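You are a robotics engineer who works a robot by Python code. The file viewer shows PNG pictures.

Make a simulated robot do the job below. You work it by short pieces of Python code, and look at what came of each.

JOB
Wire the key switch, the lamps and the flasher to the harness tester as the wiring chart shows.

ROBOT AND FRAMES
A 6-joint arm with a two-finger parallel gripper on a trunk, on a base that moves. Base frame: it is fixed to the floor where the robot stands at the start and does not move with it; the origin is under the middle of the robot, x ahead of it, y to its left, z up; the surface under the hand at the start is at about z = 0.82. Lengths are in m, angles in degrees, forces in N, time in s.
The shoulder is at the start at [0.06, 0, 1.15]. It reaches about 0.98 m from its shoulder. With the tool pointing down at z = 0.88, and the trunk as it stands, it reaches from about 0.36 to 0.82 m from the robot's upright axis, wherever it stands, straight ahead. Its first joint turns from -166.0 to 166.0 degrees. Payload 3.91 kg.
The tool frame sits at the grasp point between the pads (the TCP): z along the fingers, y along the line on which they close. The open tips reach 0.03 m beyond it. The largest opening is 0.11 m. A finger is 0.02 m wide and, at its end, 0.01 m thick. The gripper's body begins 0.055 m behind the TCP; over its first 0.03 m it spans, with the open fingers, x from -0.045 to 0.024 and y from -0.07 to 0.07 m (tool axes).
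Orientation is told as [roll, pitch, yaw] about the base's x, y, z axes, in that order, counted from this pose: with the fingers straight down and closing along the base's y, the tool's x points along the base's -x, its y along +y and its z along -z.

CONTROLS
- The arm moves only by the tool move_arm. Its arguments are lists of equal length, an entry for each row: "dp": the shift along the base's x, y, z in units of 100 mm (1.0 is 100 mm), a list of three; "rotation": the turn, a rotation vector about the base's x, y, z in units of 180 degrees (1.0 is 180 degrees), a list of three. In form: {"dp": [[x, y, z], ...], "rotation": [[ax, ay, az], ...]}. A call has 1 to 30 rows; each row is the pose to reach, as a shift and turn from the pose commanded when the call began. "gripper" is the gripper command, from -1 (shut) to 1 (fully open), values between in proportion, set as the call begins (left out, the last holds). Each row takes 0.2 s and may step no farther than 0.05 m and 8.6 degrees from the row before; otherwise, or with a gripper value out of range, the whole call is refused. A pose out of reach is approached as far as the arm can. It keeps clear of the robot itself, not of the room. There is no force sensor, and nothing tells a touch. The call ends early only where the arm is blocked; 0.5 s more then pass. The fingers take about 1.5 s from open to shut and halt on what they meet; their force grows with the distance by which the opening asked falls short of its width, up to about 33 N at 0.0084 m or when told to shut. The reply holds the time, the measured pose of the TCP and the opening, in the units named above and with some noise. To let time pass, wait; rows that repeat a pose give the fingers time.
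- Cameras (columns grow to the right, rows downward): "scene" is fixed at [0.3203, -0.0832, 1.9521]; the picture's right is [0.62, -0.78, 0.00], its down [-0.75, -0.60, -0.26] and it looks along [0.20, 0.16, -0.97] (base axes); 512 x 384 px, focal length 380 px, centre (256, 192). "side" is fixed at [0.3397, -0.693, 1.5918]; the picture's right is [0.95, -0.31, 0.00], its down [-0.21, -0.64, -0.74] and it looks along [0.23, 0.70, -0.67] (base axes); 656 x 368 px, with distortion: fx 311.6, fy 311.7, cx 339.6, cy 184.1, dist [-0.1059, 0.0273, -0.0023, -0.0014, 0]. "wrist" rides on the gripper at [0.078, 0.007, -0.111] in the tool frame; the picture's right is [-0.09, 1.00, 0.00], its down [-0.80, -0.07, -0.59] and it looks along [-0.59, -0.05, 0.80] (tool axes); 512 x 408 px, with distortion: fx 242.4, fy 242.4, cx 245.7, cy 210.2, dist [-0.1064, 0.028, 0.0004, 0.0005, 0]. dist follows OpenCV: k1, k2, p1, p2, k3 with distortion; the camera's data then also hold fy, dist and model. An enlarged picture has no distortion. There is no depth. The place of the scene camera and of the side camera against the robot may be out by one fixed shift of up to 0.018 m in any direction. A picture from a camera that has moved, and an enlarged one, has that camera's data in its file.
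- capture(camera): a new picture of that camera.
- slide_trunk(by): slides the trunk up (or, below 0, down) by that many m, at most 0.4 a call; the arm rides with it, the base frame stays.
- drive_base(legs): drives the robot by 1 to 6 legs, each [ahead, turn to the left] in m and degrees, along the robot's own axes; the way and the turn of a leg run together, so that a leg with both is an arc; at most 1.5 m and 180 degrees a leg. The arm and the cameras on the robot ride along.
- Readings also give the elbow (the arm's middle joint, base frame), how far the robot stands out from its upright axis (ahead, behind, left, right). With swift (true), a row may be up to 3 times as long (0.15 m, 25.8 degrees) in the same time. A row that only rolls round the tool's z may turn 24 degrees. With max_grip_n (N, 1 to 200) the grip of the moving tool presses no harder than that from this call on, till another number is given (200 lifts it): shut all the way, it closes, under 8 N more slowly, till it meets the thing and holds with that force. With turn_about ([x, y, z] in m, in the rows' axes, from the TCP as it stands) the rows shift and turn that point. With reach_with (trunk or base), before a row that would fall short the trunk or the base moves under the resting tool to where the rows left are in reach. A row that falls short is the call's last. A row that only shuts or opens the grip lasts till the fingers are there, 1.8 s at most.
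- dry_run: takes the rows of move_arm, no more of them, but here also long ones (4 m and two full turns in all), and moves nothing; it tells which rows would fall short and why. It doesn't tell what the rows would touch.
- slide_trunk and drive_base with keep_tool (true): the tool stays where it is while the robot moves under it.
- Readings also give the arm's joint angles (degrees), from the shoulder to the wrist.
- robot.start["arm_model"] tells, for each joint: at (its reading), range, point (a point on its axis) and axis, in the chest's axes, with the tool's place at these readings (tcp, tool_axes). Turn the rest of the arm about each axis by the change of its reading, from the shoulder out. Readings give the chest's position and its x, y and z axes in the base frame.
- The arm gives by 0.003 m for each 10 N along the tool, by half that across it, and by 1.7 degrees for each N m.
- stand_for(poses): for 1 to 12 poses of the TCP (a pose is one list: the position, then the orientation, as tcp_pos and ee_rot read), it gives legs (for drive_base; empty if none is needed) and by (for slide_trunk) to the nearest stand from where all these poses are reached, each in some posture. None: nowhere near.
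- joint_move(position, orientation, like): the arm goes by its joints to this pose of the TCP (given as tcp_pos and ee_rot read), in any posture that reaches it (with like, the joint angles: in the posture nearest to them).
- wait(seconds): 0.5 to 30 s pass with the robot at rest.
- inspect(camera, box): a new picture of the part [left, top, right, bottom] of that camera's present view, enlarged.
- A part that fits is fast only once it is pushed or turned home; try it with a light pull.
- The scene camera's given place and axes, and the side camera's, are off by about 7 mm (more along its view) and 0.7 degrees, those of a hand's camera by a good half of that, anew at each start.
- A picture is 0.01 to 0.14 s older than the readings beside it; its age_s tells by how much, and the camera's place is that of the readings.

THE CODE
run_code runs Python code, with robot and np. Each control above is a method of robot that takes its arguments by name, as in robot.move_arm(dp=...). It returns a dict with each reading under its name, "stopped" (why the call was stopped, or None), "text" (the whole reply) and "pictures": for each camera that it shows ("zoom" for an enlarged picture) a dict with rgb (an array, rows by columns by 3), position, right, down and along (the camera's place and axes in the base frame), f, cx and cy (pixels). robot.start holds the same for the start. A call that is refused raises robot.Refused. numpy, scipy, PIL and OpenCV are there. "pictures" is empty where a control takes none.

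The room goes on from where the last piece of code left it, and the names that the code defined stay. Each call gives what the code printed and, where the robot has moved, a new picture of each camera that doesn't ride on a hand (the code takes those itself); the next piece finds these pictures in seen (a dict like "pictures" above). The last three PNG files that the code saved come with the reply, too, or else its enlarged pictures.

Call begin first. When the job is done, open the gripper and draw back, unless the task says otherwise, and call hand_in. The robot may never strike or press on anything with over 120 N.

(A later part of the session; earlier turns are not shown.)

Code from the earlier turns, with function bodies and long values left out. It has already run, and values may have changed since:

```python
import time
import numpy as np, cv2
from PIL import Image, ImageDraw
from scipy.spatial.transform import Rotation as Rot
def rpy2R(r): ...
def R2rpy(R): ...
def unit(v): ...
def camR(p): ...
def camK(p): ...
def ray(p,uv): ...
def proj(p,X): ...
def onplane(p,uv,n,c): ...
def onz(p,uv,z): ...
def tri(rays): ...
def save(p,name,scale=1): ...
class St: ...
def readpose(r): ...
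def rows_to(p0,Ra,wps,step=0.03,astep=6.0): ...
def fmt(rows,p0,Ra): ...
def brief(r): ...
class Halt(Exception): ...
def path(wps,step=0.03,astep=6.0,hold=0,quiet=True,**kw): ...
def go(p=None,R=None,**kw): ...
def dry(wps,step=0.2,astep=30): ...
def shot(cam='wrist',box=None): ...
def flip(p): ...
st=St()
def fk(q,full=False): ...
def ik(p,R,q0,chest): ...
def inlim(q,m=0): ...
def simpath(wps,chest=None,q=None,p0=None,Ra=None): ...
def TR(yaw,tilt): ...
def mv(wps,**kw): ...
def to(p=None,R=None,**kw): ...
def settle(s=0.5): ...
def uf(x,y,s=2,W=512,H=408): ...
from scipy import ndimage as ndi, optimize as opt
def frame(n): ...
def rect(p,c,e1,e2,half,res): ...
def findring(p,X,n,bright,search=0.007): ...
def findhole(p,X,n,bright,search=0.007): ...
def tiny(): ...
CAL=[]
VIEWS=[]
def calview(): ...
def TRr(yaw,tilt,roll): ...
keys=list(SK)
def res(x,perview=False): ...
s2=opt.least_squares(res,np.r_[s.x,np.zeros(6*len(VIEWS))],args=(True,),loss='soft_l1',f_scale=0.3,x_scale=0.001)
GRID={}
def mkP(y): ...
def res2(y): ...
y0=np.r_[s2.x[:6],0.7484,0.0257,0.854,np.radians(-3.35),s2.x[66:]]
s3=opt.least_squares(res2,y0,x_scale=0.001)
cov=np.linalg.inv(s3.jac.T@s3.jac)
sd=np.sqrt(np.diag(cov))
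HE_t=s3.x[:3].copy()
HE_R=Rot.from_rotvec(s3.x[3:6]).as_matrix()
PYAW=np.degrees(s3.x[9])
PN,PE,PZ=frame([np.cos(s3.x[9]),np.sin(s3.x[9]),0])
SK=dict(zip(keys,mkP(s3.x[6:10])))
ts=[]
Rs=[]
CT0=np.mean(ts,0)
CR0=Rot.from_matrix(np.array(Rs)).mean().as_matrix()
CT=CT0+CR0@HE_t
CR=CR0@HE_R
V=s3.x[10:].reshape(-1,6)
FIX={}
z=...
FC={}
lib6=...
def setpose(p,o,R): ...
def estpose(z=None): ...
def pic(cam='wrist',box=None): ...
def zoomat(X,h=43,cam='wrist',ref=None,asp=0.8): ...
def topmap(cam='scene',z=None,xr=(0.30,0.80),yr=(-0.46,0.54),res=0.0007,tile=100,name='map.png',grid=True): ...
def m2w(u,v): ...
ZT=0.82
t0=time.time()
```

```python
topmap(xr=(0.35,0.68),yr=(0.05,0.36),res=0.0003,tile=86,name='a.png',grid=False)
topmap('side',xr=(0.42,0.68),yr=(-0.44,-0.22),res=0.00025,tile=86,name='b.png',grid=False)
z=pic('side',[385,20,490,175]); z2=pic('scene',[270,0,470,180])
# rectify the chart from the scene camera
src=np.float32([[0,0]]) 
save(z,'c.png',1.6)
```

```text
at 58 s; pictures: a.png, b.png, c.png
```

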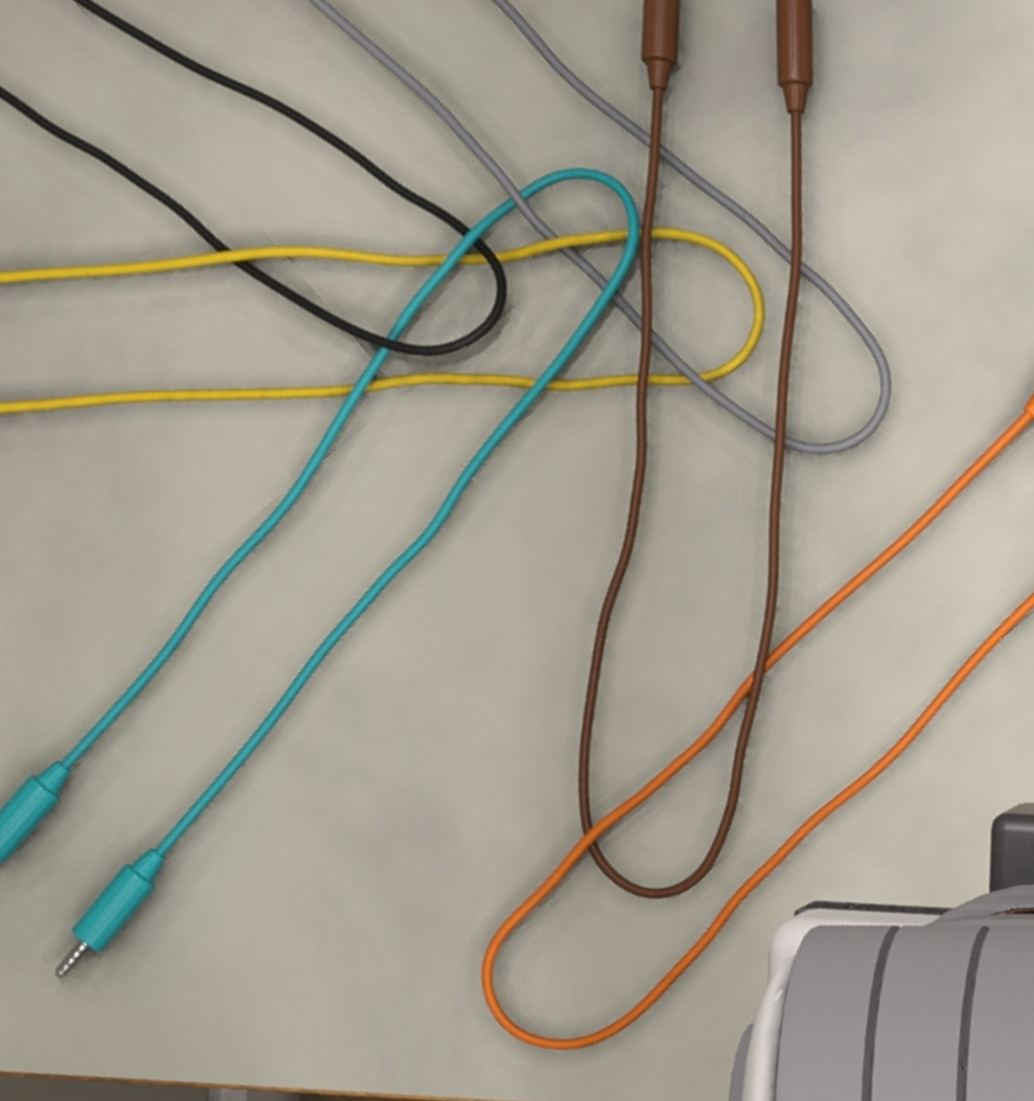

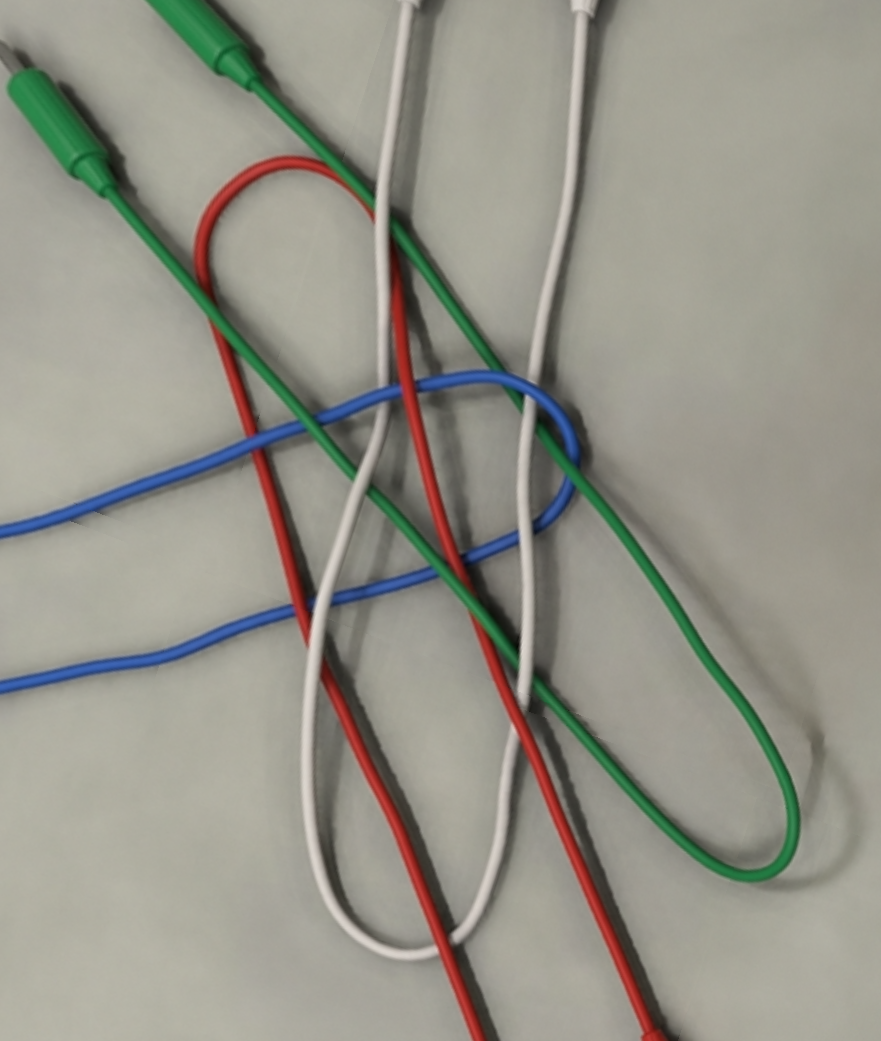

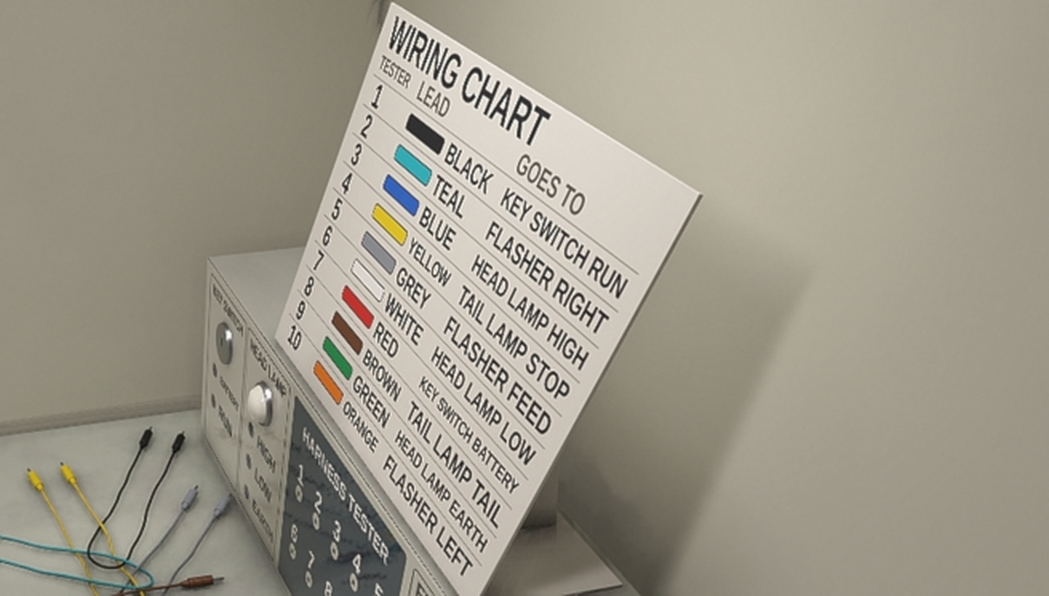

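```python
Bp=m2w(922,403); print(Bp)
to([0.50,-0.10,0.92],TR(10,15),gripper=1); settle()
z1=zoomat(Bp,50); z2=zoomat(Bp,20,'side'); print(brief(st.r))
to([0.53,-0.10,0.90],TR(100,33)); settle(); z3=zoomat(Bp,45); print(brief(st.r))
to([0.50,0.1,1.0],TR(20,20)); settle(); z4=zoomat(Bp,20,'scene')
ax=unit(m2w(883,412)-m2w(948,395)); pe=np.cross([0,0,1],ax)
ims=[rect(z,Bp+[0,0,0.002],ax,-pe,(0.04,0.014),0.0001)[0] for z in [z1,z2,z3,z4]]
save(np.vstack(ims),'a.png'); save(flip(z1),'b.png',2); save(flip(z3),'c.png',2)
```

```text
[ 0.5793 -0.4505  0.824 ]
t=60.9 p=[0.5007, -0.0985, 0.9191] rpy=[0.1, -15.0, 10.3] gap=0.1099 j=[15.7, 0.5, 0.0, 108.4, 7.8, 57.9, -29.3] stop=None
t=65.0 p=[0.5305, -0.102, 0.9] rpy=[-0.1, -32.7, 100.2] gap=0.1099 j=[23.2, 20.1, 0.0, 90.0, 26.8, 89.4, -128.5] stop=None
at 69 s; pictures: scene, side, a.png, b.png, c.png
```

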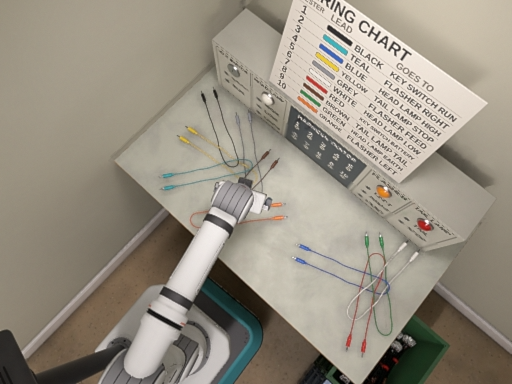

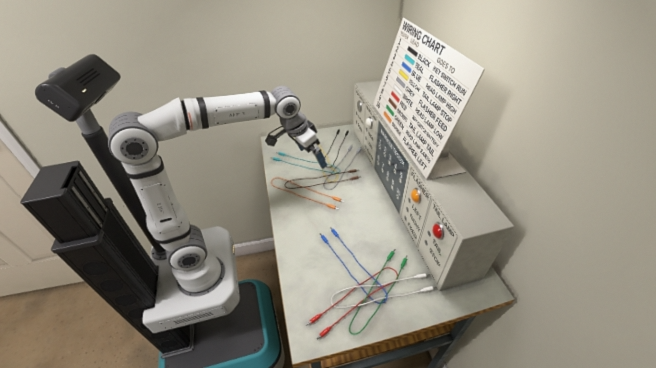

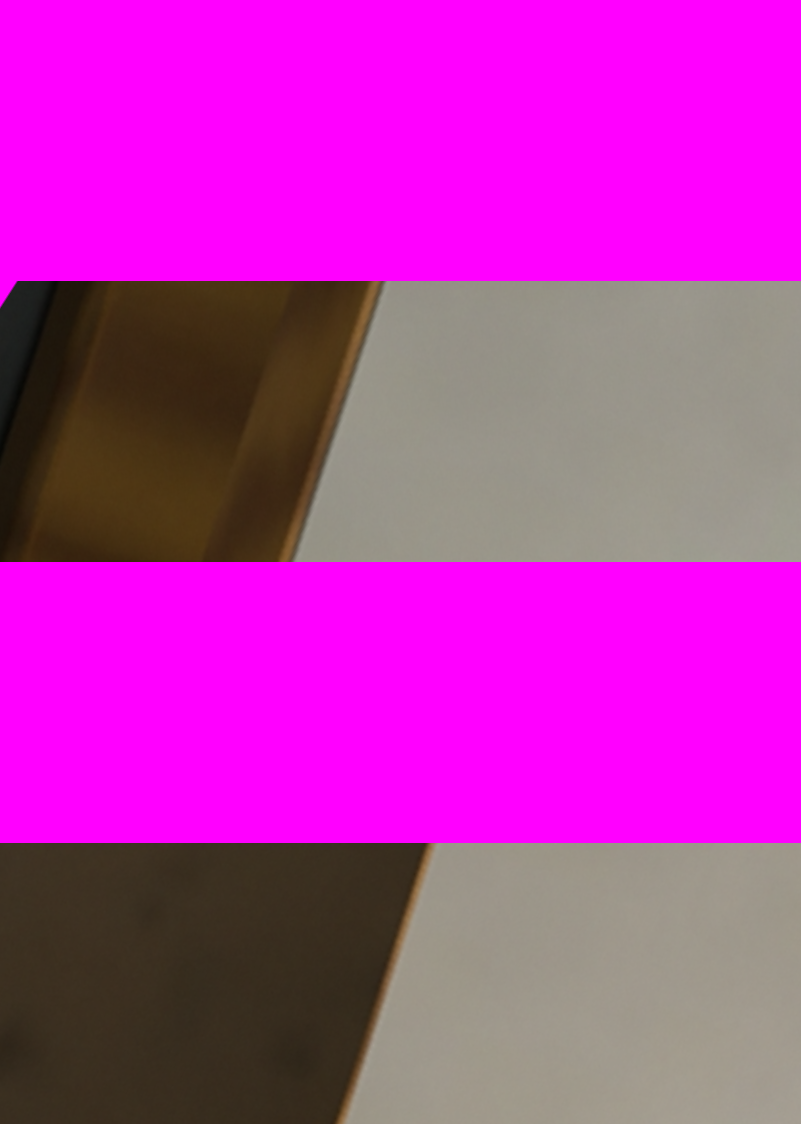

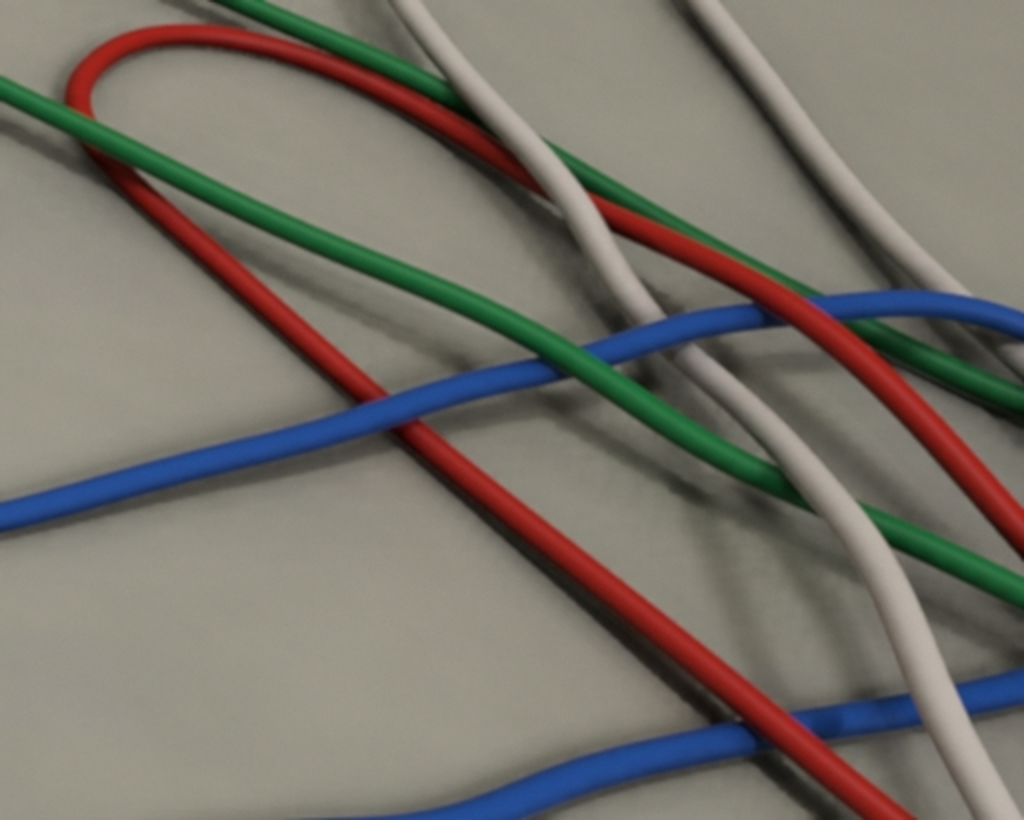

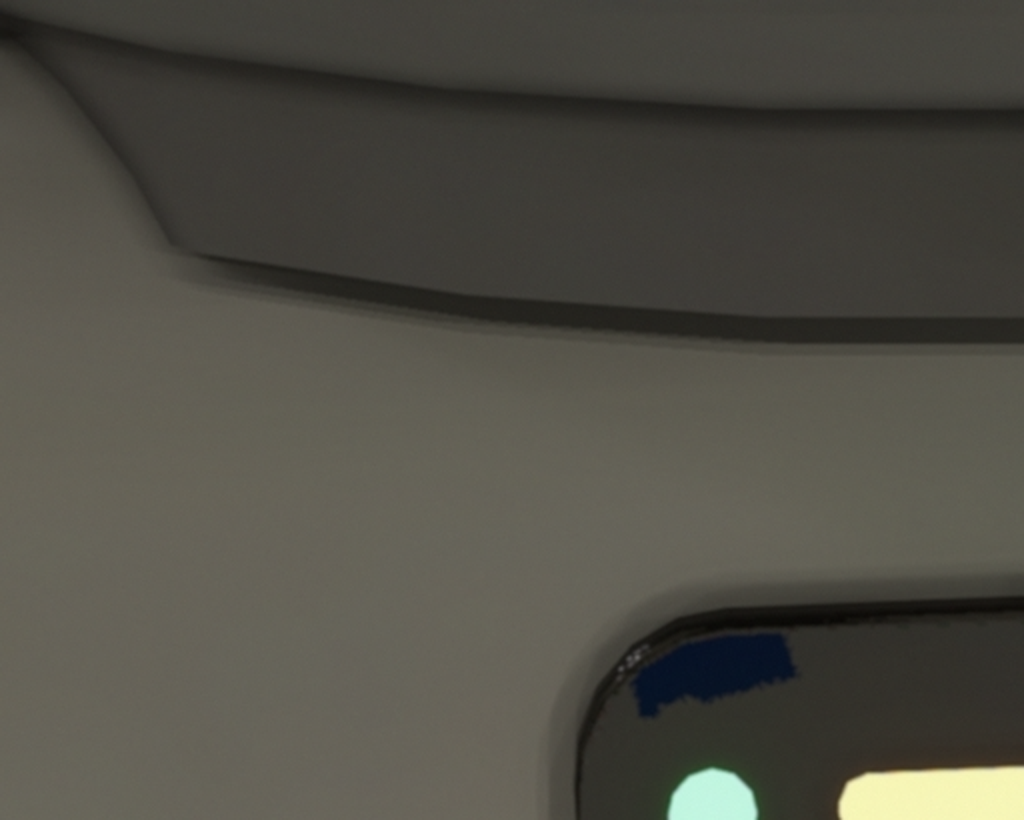

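```python
def M(u,v,z=None): return np.array([0.80-v*0.0007,0.54-u*0.0007,ZT+0.004 if z is None else z])
Bp=M(918,404); print(Bp)
z4=zoomat(Bp,20,'scene'); z2=zoomat(Bp,20,'side')
to([0.53,-0.10,0.90],TR(100,33)); settle(); z3=zoomat(Bp,45); print(brief(st.r))
to([0.53,-0.10,0.90],TR(10,15),gripper=1); settle()
z1=zoomat(Bp,55); print(brief(st.r))
ax=unit(M(883,412)-M(948,395)); pe=np.cross([0,0,1],ax)
ims=[rect(z,Bp+[0,0,0.002],ax,-pe,(0.04,0.014),0.0001)[0] for z in [z1,z2,z3,z4]]
save(np.vstack(ims),'a.png'); save(flip(z1),'b.png',2); save(flip(z3),'c.png',2)
```

```text
[ 0.5172 -0.1026  0.824 ]
t=72.4 p=[0.5315, -0.1037, 0.9015] rpy=[-0.1, -33.0, 100.1] gap=0.1099 j=[23.4, 20.3, 0.0, 89.7, 26.9, 89.7, -128.4] stop=None
t=76.5 p=[0.5313, -0.1012, 0.8979] rpy=[0.0, -14.7, 10.2] gap=0.1099 j=[14.7, 5.3, 0.0, 106.0, 7.5, 55.5, -28.5] stop=None
at 76 s; pictures: scene, side, a.png, b.png, c.png
```

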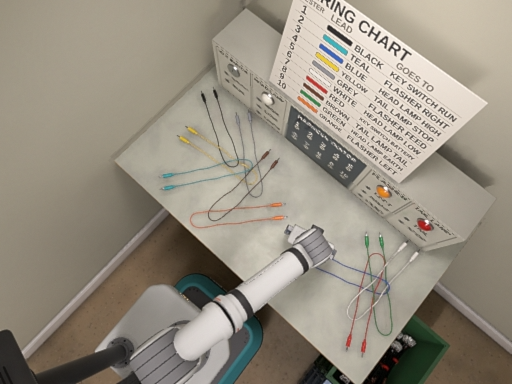

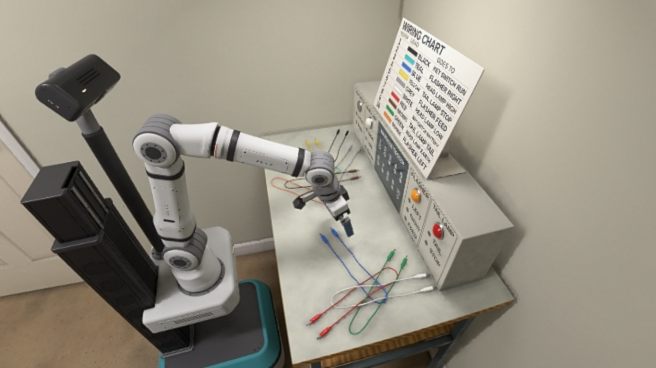

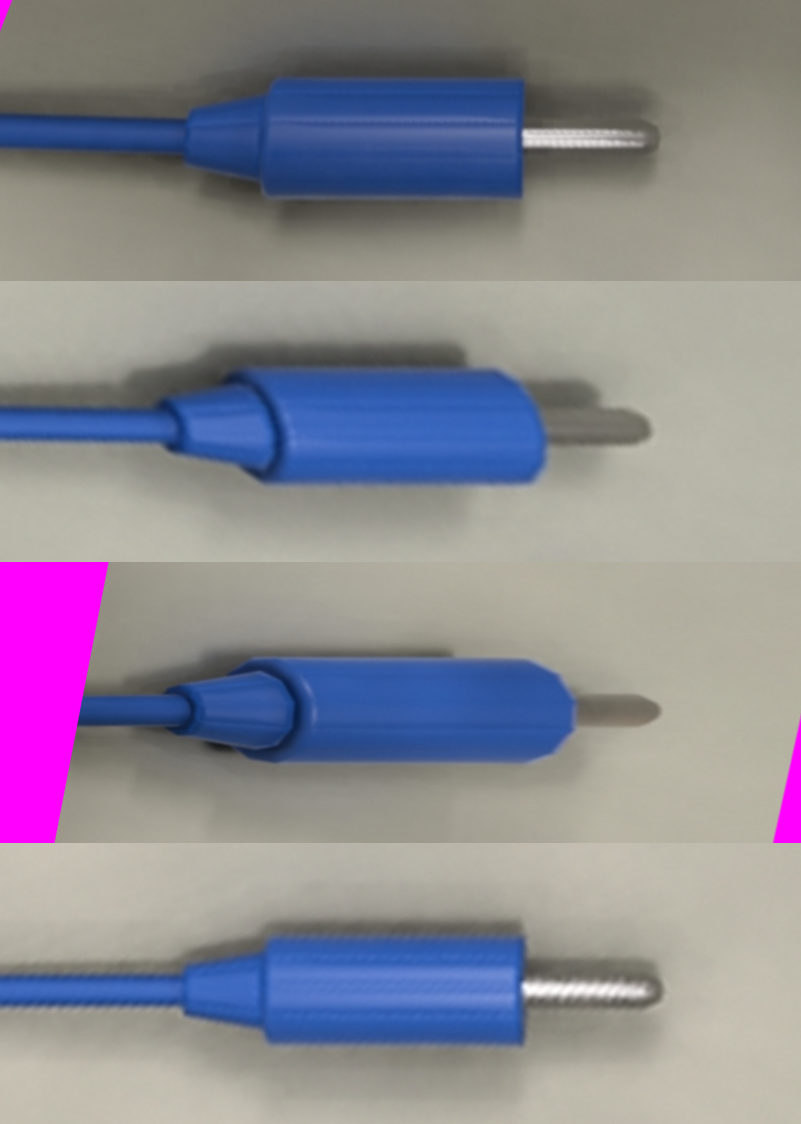

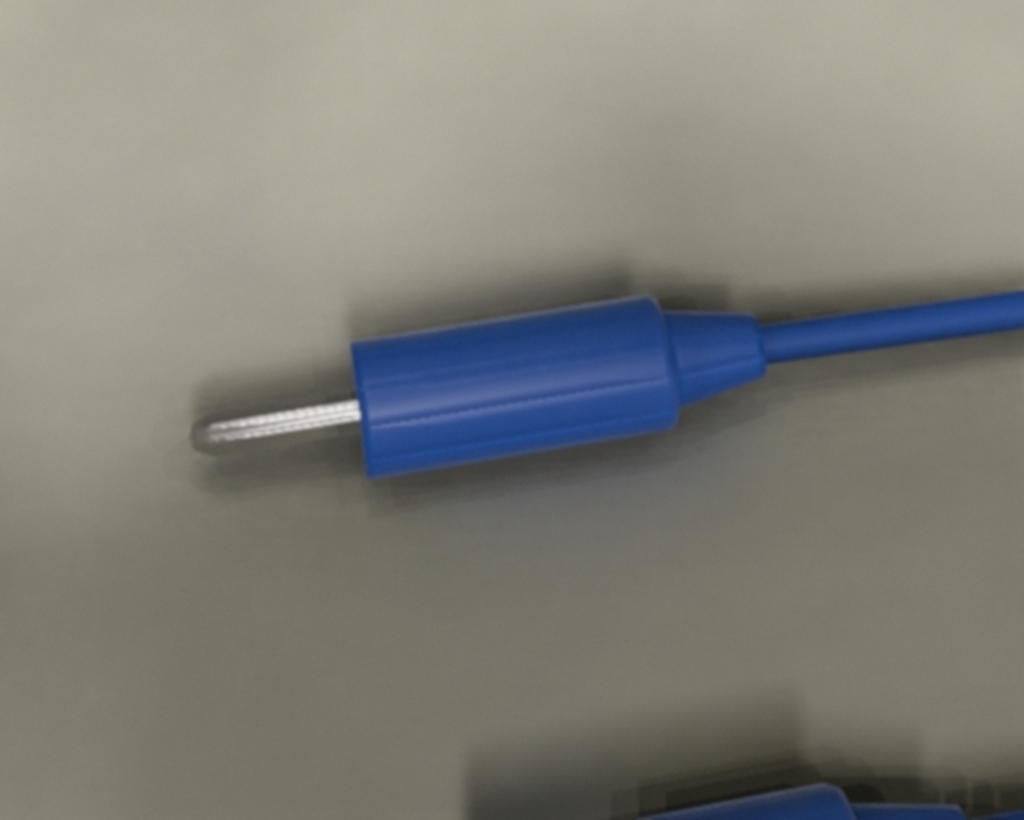

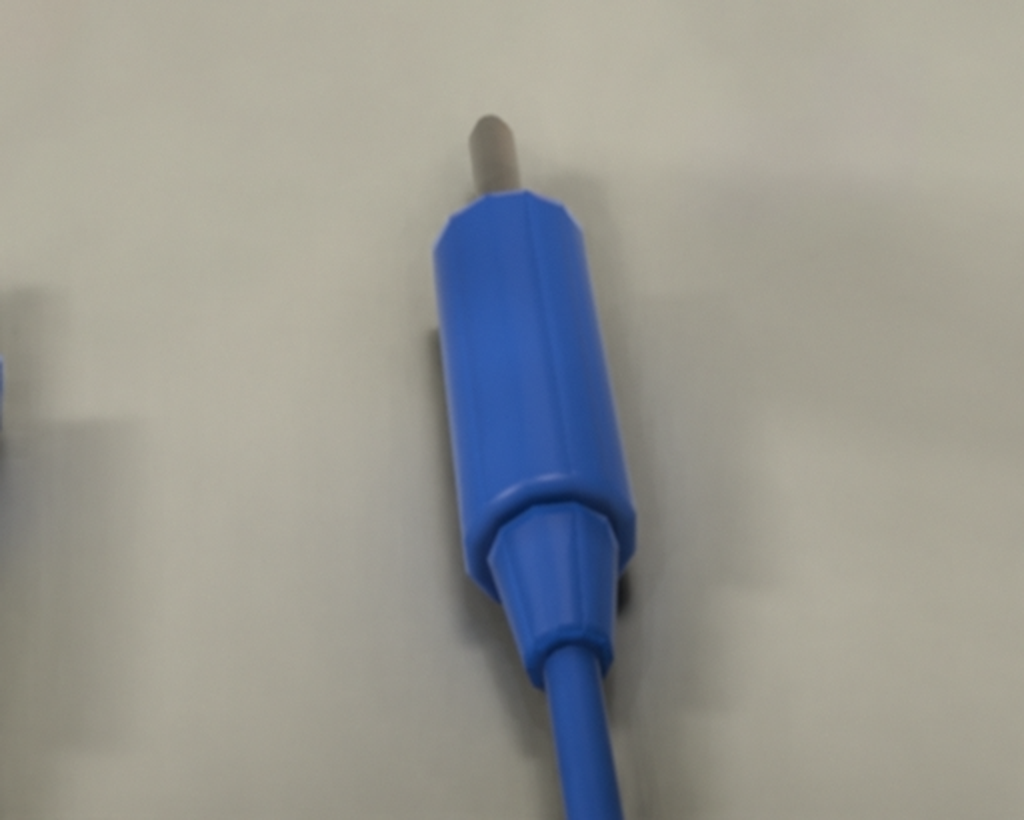

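```python
lib7=r'''
DIM=dict(rb=0.0052,Lb=0.026,Lp=0.014,rp=0.0017,Lc=0.008,r1=0.0039,r2=0.0025)
def parts(D):
    return [[(0,D['rp']),(D['Lp']-0.002,D['rp']),(D['Lp']-0.0007,D['rp']*0.65),(D['Lp'],D['rp']*0.25)],
            [(0,D['rb']),(-D['Lb']+0.001,D['rb']),(-D['Lb'],D['rb']-0.0008)],
            [(-D['Lb'],D['r1']),(-D['Lb']-D['Lc'],D['r2'])]]
def pframe(a):
    a=unit(a); u=np.cross([0,0,1.],a)
    if np.linalg.norm(u)<1e-3: u=np.cross([0,1.,0],a)
    u=unit(u); return a,u,np.cross(a,u)
def pj(p,X):
    Y=(X-p['position'])@p['_R']; return np.c_[Y[:,0]/Y[:,2]*p['f']+p['cx'],Y[:,1]/Y[:,2]*p['f']+p['cy']]
TH=np.linspace(0,2*np.pi,40,endpoint=False)
def verts(c,a,D,u0=None):
    a,u,v=pframe(a)
    if u0 is not None: u=unit(u0-a*(u0@a)); v=np.cross(a,u)
    ring=np.cos(TH)[:,None]*u+np.sin(TH)[:,None]*v
    return [np.vstack([c+s*a+r*ring for s,r in pt]) for pt in parts(D)]
def fingerpolys(p,gap):
    out=[]
    for sg in (1,-1):
        for (z0,z1,th) in [(0.008,0.0305,0.0105),(-0.055,0.009,0.018)]:
            V=np.array([[x,sg*(gap/2+y),z] for x in(-0.0103,0.0103) for y in(-0.0003,th) for z in(z0,z1)])
            out.append(V@p['R'].T+p['tcp'])
    return out
def inbox(o,X,p,gap):
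    # does the segment o->X pass a finger box (tool frame)?
    oo=(o-p['tcp'])@p['R']; XX=(X-p['tcp'])@p['R']; d=XX-oo; d[np.abs(d)<1e-9]=1e-9; hit=np.zeros(len(X),bool)
    B=[]
    for sg in (1,-1):
        for (z0,z1,th) in [(0.008,0.031,0.011),(-0.055,0.009,0.019)]:
            ys=sorted([sg*(gap/2-0.0005),sg*(gap/2+th)]); B.append((np.array([-0.011,ys[0],z0]),np.array([0.011,ys[1],z1])))
    B.append((np.array([-0.045,-0.072,-0.15]),np.array([0.026,0.072,-0.054])))
    for lo,hi in B:
        t1=(lo-oo)/d;t2=(hi-oo)/d; tn=np.minimum(t1,t2).max(1); tf=np.maximum(t1,t2).min(1)
        hit|=(tn<tf)&(tn<1.01)&(tf>0)
    return hit
def samples(p,c,a,D,sp=3.0,u0=None):
    Vs=verts(c,a,D,u0); Us=[pj(p,V) for V in Vs]
    Hs=[cv2.convexHull(U.astype(np.float32),returnPoints=False).ravel() for U in Us]
    S=[]
    for k,(U,h) in enumerate(zip(Us,Hs)):
        cen=U.mean(0); P=U[h]; Q=np.roll(P,-1,0); L=np.linalg.norm(Q-P,axis=1); cs=np.r_[0,np.cumsum(L)]
        for t in np.arange(0.5,cs[-1],sp):
            i=np.searchsorted(cs,t)-1; w=(t-cs[i])/L[i]; x=P[i]*(1-w)+Q[i]*w; nn=np.array([Q[i][1]-P[i][1],P[i][0]-Q[i][0]])/L[i]
            if nn@(x-cen)<0: nn=-nn
            if any(j!=k and cv2.pointPolygonTest(Us[j][Hs[j]].astype(np.float32),(float(x[0]),float(x[1])),True)>-1.5 for j in range(3) if not(k==1 and j==0)): continue
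            S.append((k,h[i],h[(i+1)%len(h)],w,*x,*nn))
    S=np.array(S); X=s3d(S,Vs)
    cab=pj(p,np.array([c-a*(D['Lb']+D['Lc']-0.001),c-a*(D['Lb']+D['Lc']+0.012)])); dd=cab[1]-cab[0]; tt=np.clip((S[:,4:6]-cab[0])@dd/(dd@dd),0,1)
    pxr=p['f']/np.linalg.norm(c-p['position'])
    keep=np.linalg.norm(S[:,4:6]-cab[0]-tt[:,None]*dd,axis=1)>0.0019*pxr
    keep&=~inbox(p['position'],X,p,p['gap'])
    H,W=p['rgb'].shape[:2]; keep&=(S[:,4]>6)&(S[:,4]<W-6)&(S[:,5]>6)&(S[:,5]<H-6)
    return S[keep]
def s3d(S,Vs):
    off=np.r_[0,np.cumsum([len(V) for V in Vs])]; A=np.vstack(Vs); o=off[S[:,0].astype(int)]
    return A[o+S[:,1].astype(int)]*(1-S[:,3:4])+A[o+S[:,2].astype(int)]*S[:,3:4]
def prep(p):
    p['_R']=camR(p)
    if '_g' not in p:
        lab=cv2.cvtColor(p['rgb'].astype(np.float32)/255,cv2.COLOR_RGB2Lab)*np.array([1,2.,2.],np.float32)
        g=cv2.GaussianBlur(lab,(0,0),1.0); p['_g']=(cv2.Sobel(g,cv2.CV_32F,1,0)/8,cv2.Sobel(g,cv2.CV_32F,0,1)/8)
def gradat(p,U,N):
    sh=U.shape[:-1]; u=U[...,0].astype(np.float32).reshape(-1,sh[-1]); v=U[...,1].astype(np.float32).reshape(-1,sh[-1])
    gx=cv2.remap(p['_g'][0],u,v,cv2.INTER_LINEAR).reshape(*sh,3); gy=cv2.remap(p['_g'][1],u,v,cv2.INTER_LINEAR).reshape(*sh,3)
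    return np.linalg.norm(gx*N[...,0:1]+gy*N[...,1:2],axis=-1)
def edges(p,S,rng):
    ts=np.arange(-rng,rng+.01,0.25); U=S[:,None,4:6]+ts[None,:,None]*S[:,None,6:8]
    g=gradat(p,U,S[:,None,6:8]); pk=np.zeros_like(g,bool); pk[:,1:-1]=(g[:,1:-1]>=g[:,:-2])&(g[:,1:-1]>=g[:,2:])
    sc=g*pk*np.exp(-0.5*(ts/(rng*0.7))**2); i=sc.argmax(1); m=g[np.arange(len(S)),i]*(sc.max(1)>0)
    return S[:,4:6]+ts[i][:,None]*S[:,6:8],np.clip(m/3.0,0,1)
def ang2a(yaw,pit): return np.array([np.cos(yaw)*np.cos(pit),np.sin(yaw)*np.cos(pit),np.sin(pit)])
def a2ang(a): a=unit(a); return np.arctan2(a[1],a[0]),np.arcsin(a[2])
def coarse(p,c,a,dirs,rngs,steps,rax,angs):
    prep(p); best=(-1,)
    G=np.stack(np.meshgrid(*[np.arange(-r,r+1e-9,s) for r,s in zip(rngs,steps)]),-1).reshape(-1,len(dirs))@np.array(dirs)
    for t in angs:
        aa=Rot.from_rotvec(np.array(rax)*np.radians(t)).apply(a); cc=c-0.013*a+0.013*aa
        S=samples(p,cc,aa,DIM,sp=5); X=s3d(S,verts(cc,aa,DIM))
        U=pj(p,(X[None]+G[:,None]).reshape(-1,3)).reshape(len(G),len(X),2)
        sc=np.minimum(gradat(p,U,S[None,:,6:8]),5).mean(1); i=sc.argmax()
        if sc[i]>best[0]: best=(sc[i],cc+G[i],aa)
    return best
def fitplug(ps,c,a,prior=None,rngs=(1.0,0.6,0.4,0.3),freedim=(),shift=None):
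    D=dict(DIM); c=np.array(c,float); a=unit(a); sh=np.zeros((len(ps),3))
    for p in ps: prep(p)
    for rng in rngs:
        _,u,v=pframe(a); dat=[]
        for p,s_ in zip(ps,sh):
            mm=p['f']/np.linalg.norm(c-p['position'])/1000
            S=samples(p,c+s_,a,D,u0=u,sp=max(2,0.5*mm)); T,w=edges(p,S,max(rng*mm,2.0)); dat.append((S,T,w,mm))
        def unpack(x):
            DD=dict(D)
            for i,k in enumerate(freedim): DD[k]=D[k]+x[5+i]
            ss=x[5+len(freedim):].reshape(-1,3) if shift is not None else sh
            return c+x[:3],unit(a+(x[3]*u+x[4]*v)*50),DD,ss
        def f(x):
            cc,aa,DD,ss=unpack(x); out=[]
            for p,(S,T,w,mm),s_ in zip(ps,dat,ss):
                e=((pj(p,s3d(S,verts(cc+s_,aa,DD,u)))-T)*S[:,6:8]).sum(1)/max(0.7,0.08*mm)
                out.append(np.sign(e)*np.sqrt(np.log1p(e*e))*w*0.4)
            if prior is not None: out.append(np.atleast_1d(prior(cc,aa)))
            if shift is not None: out.append((ss/np.array(shift)[:,None]).ravel())
            return np.concatenate(out)
        x0=np.zeros(5+len(freedim))
        if shift is not None: x0=np.r_[x0,sh.ravel()]
        s=opt.least_squares(f,x0,x_scale=1e-4,diff_step=None,max_nfev=25)
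        c,a,D,sh=unpack(s.x)
    q=[]
    for p,(S,T,w,mm),s_ in zip(ps,dat,sh):
        e=((pj(p,s3d(S,verts(c+s_,a,D,u)))-T)*S[:,6:8]).sum(1); q.append(round(float(np.mean((np.abs(e)<max(1,0.15*mm))&(w>0.4))),2))
    return dict(c=c,a=a,D=D,sh=sh,q=q,cov=np.linalg.pinv(s.jac.T@s.jac)[:5,:5])
def overlay(p,c,a,D=None,marks=(),size=420,pad=0.008,fl=None):
    prep(p); D=DIM if D is None else D; S=samples(p,c,a,D,sp=4); U=np.vstack([pj(p,V) for V in verts(c,a,D)])
    if len(marks): U=np.vstack([U,pj(p,np.array(marks))])
    pd=pad*p['f']/np.linalg.norm(c-p['position']); cen=(U.min(0)+U.max(0))/2; h=(U.max(0)-U.min(0)).max()/2+pd; k=size/(2*h)
    A=np.array([[k,0,size/2-k*cen[0]],[0,k,size/2-k*cen[1]]])
    if (p['cam']=='wrist') if fl is None else fl: A=np.array([[-k,0,size/2+k*cen[0]],[0,-k,size/2+k*cen[1]]])
    im=cv2.warpAffine(p['rgb'],A,(size,size),flags=cv2.INTER_CUBIC)
    if im.mean()<90: im=np.clip(255*(im/255.)**0.75,0,255).astype(np.uint8)
    for x in S[:,4:6]@A[:,:2].T+A[:,2]: cv2.circle(im,(int(round(x[0])),int(round(x[1]))),1,(255,0,255),-1)
    if len(marks):
        for x in pj(p,np.array(marks))@A[:,:2].T+A[:,2]: cv2.drawMarker(im,(int(round(x[0])),int(round(x[1]))),(0,255,0),cv2.MARKER_CROSS,9,1)
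    return im
'''
open('lib7.py','w').write(lib7); exec(lib7)
c0=Bp+[0,0,0.002]+ax*0.012
t0=time.time()
F=fitplug([z1,z2,z3,z4],c0,ax,freedim=('rb','Lb','Lp','rp','Lc','r1','r2'),shift=[0.0004]*4); print(F,time.time()-t0,np.degrees(a2ang(F['a'])))
save(np.hstack([overlay(p,F['c']+s_,F['a'],F['D'],size=380) for p,s_ in zip([z1,z2,z3,z4],F['sh'])]),'a.png')
# table height from the panel's foot line
for w in VIEWS[:1]: pass
```

```text
{'c': array([ 0.515 , -0.0907,  0.8247]), 'a': array([-0.2514,  0.9679,  0.0017]), 'D': {'rb': np.float64(0.0052530716622469055), 'Lb': np.float64(0.026016004904043103), 'Lp': np.float64(0.014132107004674502), 'rp': np.float64(0.0016769601113456214), 'Lc': np.float64(0.007637537164693783), 'r1': np.float64(0.00379632148550647), 'r2': np.float64(0.0024593362358787656)}, 'sh': array([[-0.0003, -0.    , -0.0003],
       [ 0.0003, -0.0002, -0.0001],
       [-0.0001,  0.0002,  0.0004],
       [ 0.0001, -0.    ,  0.    ]]), 'q': [0.83, 0.99, 0.97, 0.84], 'cov': array([[ 0.,  0., -0., -0., -0.],
       [ 0.,  0., -0., -0.,  0.],
       [-0., -0.,  0.,  0.,  0.],
       [-0., -0.,  0.,  0.,  0.],
       [-0.,  0.,  0.,  0.,  0.]])} 2.6060214042663574 [104.5598   0.0988]
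at 76 s; pictures: a.png
```

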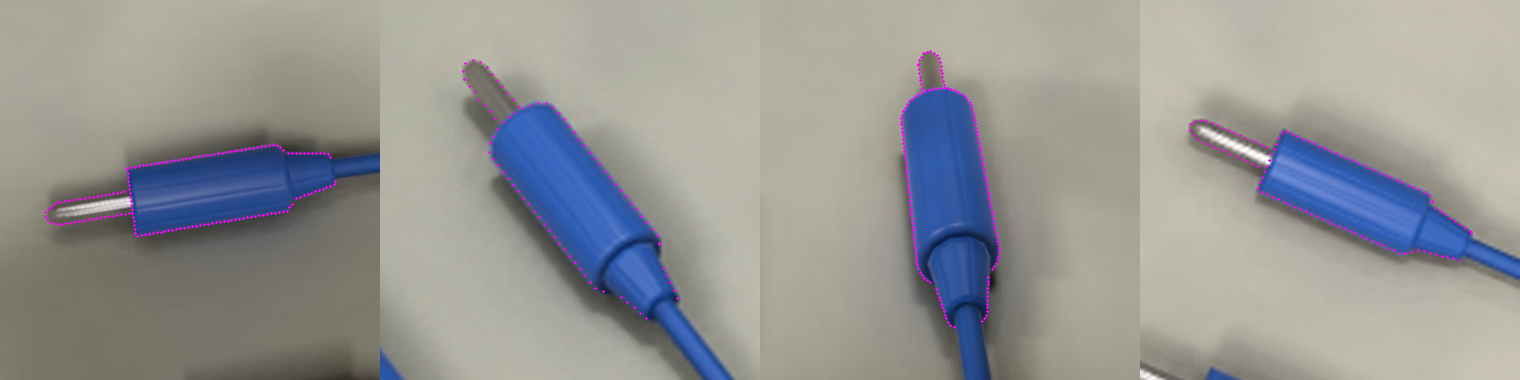

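```python
DIM.update({k:float(v) for k,v in F['D'].items()}); ZP=0.8247; ZT=0.8195
def toolpic(box):
    z=pic('wrist',box); prep(z); return z
to([0.56,-0.02,0.93],TR(0,20)); 
ims=[];FZ=[]
for g in [1,-0.6]:
    to(gripper=g,hold=6); settle(); gap=st.r['finger_gap']; w=pic()
    for sg in (1,-1):
        X=w['tcp']+w['R']@np.array([0.0,sg*(gap/2+0.002),0.025]); z=zoomat(X,43,ref=w); prep(z); FZ.append((z,sg,gap))
        cen=pj(z,np.array([w['tcp']+w['R']@np.array([0.004,sg*(gap/2+0.002),0.027])]))[0]; k=2.0;size=400
        A=np.array([[-k,0,size/2+k*cen[0]],[0,-k,size/2+k*cen[1]]]); im=cv2.warpAffine(z['rgb'],A,(size,size),flags=cv2.INTER_CUBIC); im=np.clip(255*(im/255.)**0.6,0,255).astype(np.uint8)
        for a_,b_ in [((0.01,0,0.03),(-0.01,0,0.03)),((0.01,0,0.03),(0.01,0,0.0)),((0.01,0,0.03),(0.01,0.01,0.03)),((-0.01,0,0.03),(-0.01,0,0.0)),((0.01,0.01,0.03),(0.01,0.01,0.0))]:
            P=np.array([a_,b_]); P[:,1]=sg*(gap/2+P[:,1]); U=pj(z,P@z['R'].T+z['tcp'])@A[:,:2].T+A[:,2]
            cv2.line(im,tuple(np.round(U[0]).astype(int)),tuple(np.round(U[1]).astype(int)),(255,0,255),1)
        ims.append(im)
    print(gap)
save(np.hstack(ims),'a.png')
zz=zoomat(st.p+st.R@[0,0,0.02],22,'side'); prep(zz); im=cv2.resize(zz['rgb'],None,fx=1.5,fy=1.5); t,Rt=estpose()
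for x in (-0.01,0.01):
    for y in(-0.011,-0.021,0.011):
        u=(pj(zz,np.array([t+Rt@[x,y,0.03]]))[0]+0.5)*1.5-0.5; cv2.circle(im,tuple(np.round(u).astype(int)),2,(255,0,255),-1)
save(im,'b.png')
```

```text
0.1099
0.0222
at 83 s; pictures: scene, side, a.png, b.png
```

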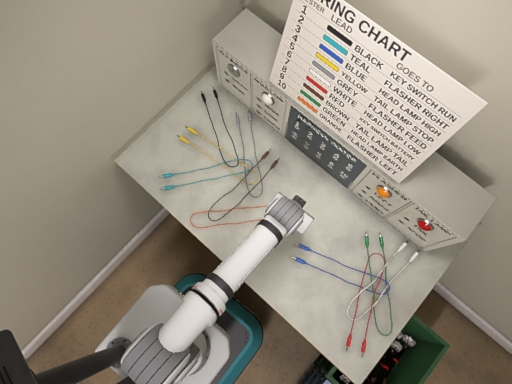

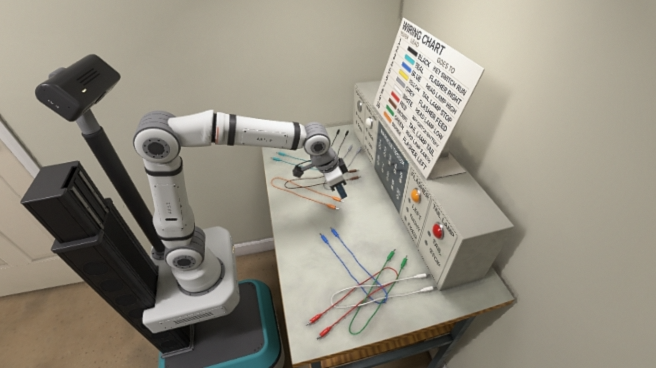

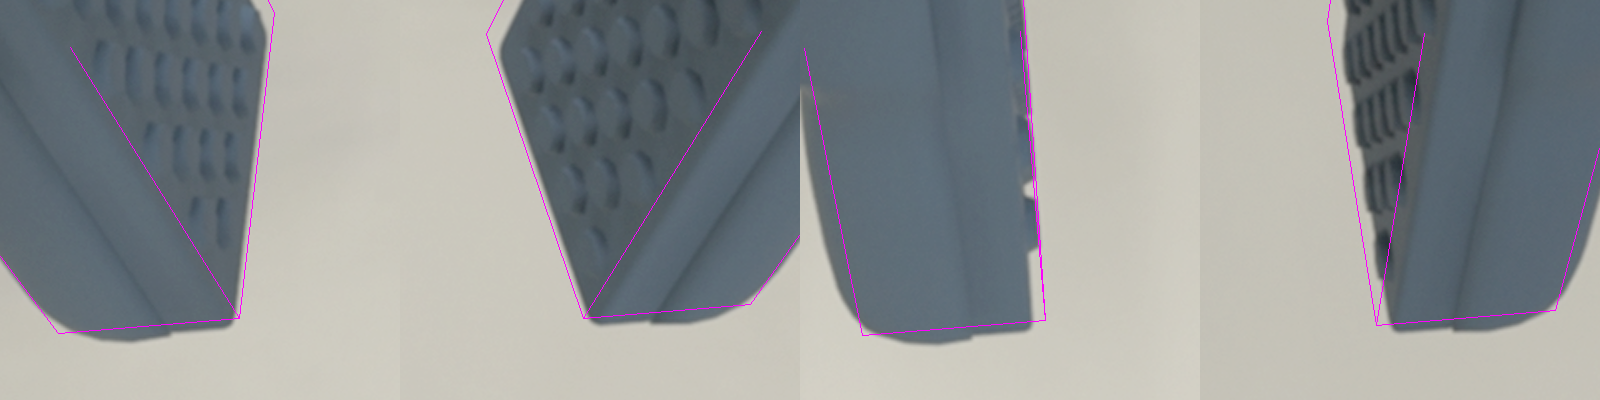

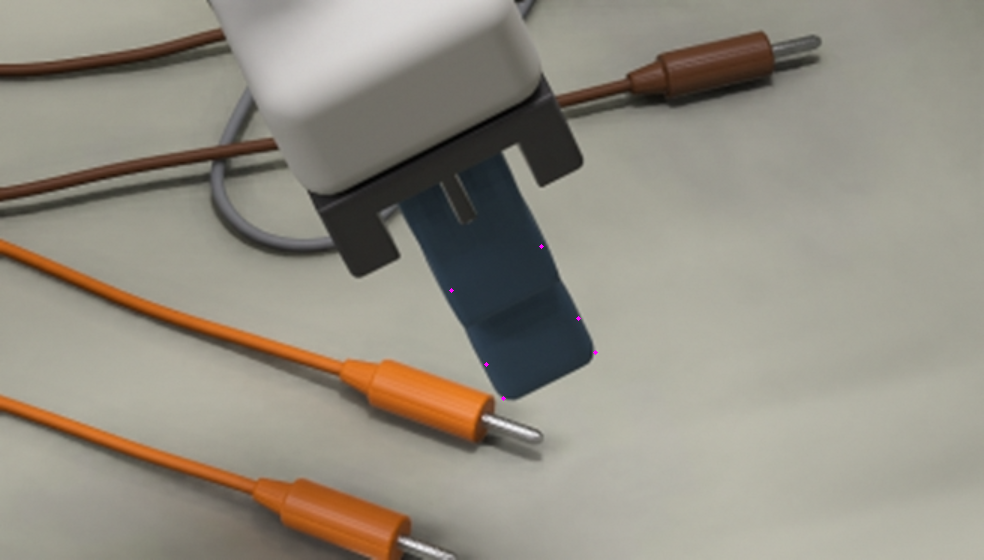

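```python
lib8=r'''
TILT=33.0
def gval(gap): return gap/0.055-1
def toolfor(a,tilt=None,roll=0.0):
    yaw,pit=a2ang(a); t=TILT if tilt is None else tilt
    return Rot.from_rotvec(unit(a)*np.radians(roll)).as_matrix()@rpy2R([0,-(t+np.degrees(pit)),np.degrees(yaw)])
def graspoff(tilt=None,h=0.0046,back=0.018):
    t=np.radians(TILT if tilt is None else tilt)
    at=np.array([-np.cos(t),0,np.sin(t)]); up=np.array([-np.sin(t),0,-np.cos(t)])
    corner=np.array([0.0105,0,0.0302]); mid=h*(1/np.tan(t)-np.tan(t))/2
    return corner+up*h+at*(mid+back),at
def tprior(sz=0.0005,sp=1.0,z=None):
    z=ZP if z is None else z
    return lambda c,a:[((c-0.013*a)[2]-z)/sz,np.degrees(np.arcsin(a[2]))/sp]
def findplug(tip,rear,cams=('scene','side'),sz=0.003,sp=4,show='a.png',rng=0.005):
    tip=np.array([*tip[:2],ZP]); a=unit(np.r_[np.array(tip[:2])-rear[:2],0]); c=tip-a*DIM['Lp']
    ps=[zoomat(c-0.01*a,22,cam) for cam in cams]; _,u,v=pframe(a)
    sc,c,a=coarse(ps[0],c,a,[a,u],[rng,rng],[0.0005,0.0005],[0,0,1],np.arange(-10,10.1,2))
    F=fitplug(ps,c,a,prior=tprior(sz,sp),rngs=(1.5,1.0,0.7,0.5),shift=[0.0003]*len(ps))
    print('plug',F['c'],np.degrees(a2ang(F['a'])).round(1),F['q'],round(float(sc),2))
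    st.ims=[overlay(p,F['c']+s_,F['a'],size=300) for p,s_ in zip(ps,F['sh'])]
    if show: save(np.hstack(st.ims),show)
    st.fixed=ps
    return F
def refit(F,sz=0.0006,sp=0.7,rng=0.002):
    c,a=F['c'],F['a']; z=zoomat(c-0.008*a,43); _,u,v=pframe(a); z0=(c-0.013*a)[2]; p0=np.degrees(np.arcsin(a[2]))
    sc,c,a=coarse(z,c,a,[a,u],[rng*1.5,rng],[0.0003,0.00025],[0,0,1],np.arange(-2,2.1,1))
    G=fitplug([z],c,a,prior=lambda c,a:[((c-0.013*a)[2]-z0)/sz,(np.degrees(np.arcsin(a[2]))-p0)/sp],rngs=(0.6,0.4,0.3))
    G['z']=z; print('refit',G['c'],np.degrees(a2ang(G['a'])).round(1),G['q'],'d',((G['c']-F['c'])*1000).round(1))
    return G
def servo(p,R,tol=0.0004,n=3,**kw):
    # correct the command until the estimated pose is at (p,R)
    for i in range(n+1):
        t,Rt=estpose(); e=p-t; er=Rot.from_matrix(R@Rt.T)
        if (np.abs(e).max()<tol and np.degrees(er.magnitude())<0.5) or i==n: break
        to(st.p+e,er.as_matrix()@st.R,**kw); settle()
    return e
def grasppose(F,tilt=None,h=0.0046,back=0.018,roll=0):
    R=toolfor(F['a'],tilt,roll); ct,at=graspoff(tilt,h,back); return F['c']-R@ct,R
def hover(F,up=0.04,gap=0.022,via=True,**kw):
    p,R=grasppose(F,**kw); zs=max(st.p[2],0.94)
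    if via: mv([([*st.p[:2],zs],st.R),([*p[:2],max(0.94,p[2]+up)],R)],gripper=gval(gap))
    to(p+[0,0,up],R,gripper=gval(gap)); settle()
    G=refit(F); st.ims=st.ims[:2]+[overlay(G['z'],G['c'],G['a'],size=300)]; save(np.hstack(st.ims),'a.png'); return G
'''
open('lib8.py','w').write(lib8); exec(lib8)
to([0.45,-0.02,1.0],TR(0,20)); settle()
F=findplug(M(1085,187),M(1126,240))
G=hover(F); print(brief(st.r))
save(flip(pic()),'b.png',1.5)
```

```text
plug [ 0.659  -0.2271  0.824 ] [37.3 -1.3] [0.93, 0.91] 4.51
refit [ 0.6585 -0.227   0.8244] [37.3 -1. ] [0.87] d [-0.4  0.1  0.4]
t=88.8 p=[0.6392, -0.2456, 0.8893] rpy=[0.2, -31.6, 37.4] gap=0.0222 j=[32.2, 27.5, 0.0, 79.9, 32.9, 64.6, -81.8] stop=None
at 89 s; pictures: scene, side, a.png, b.png
```

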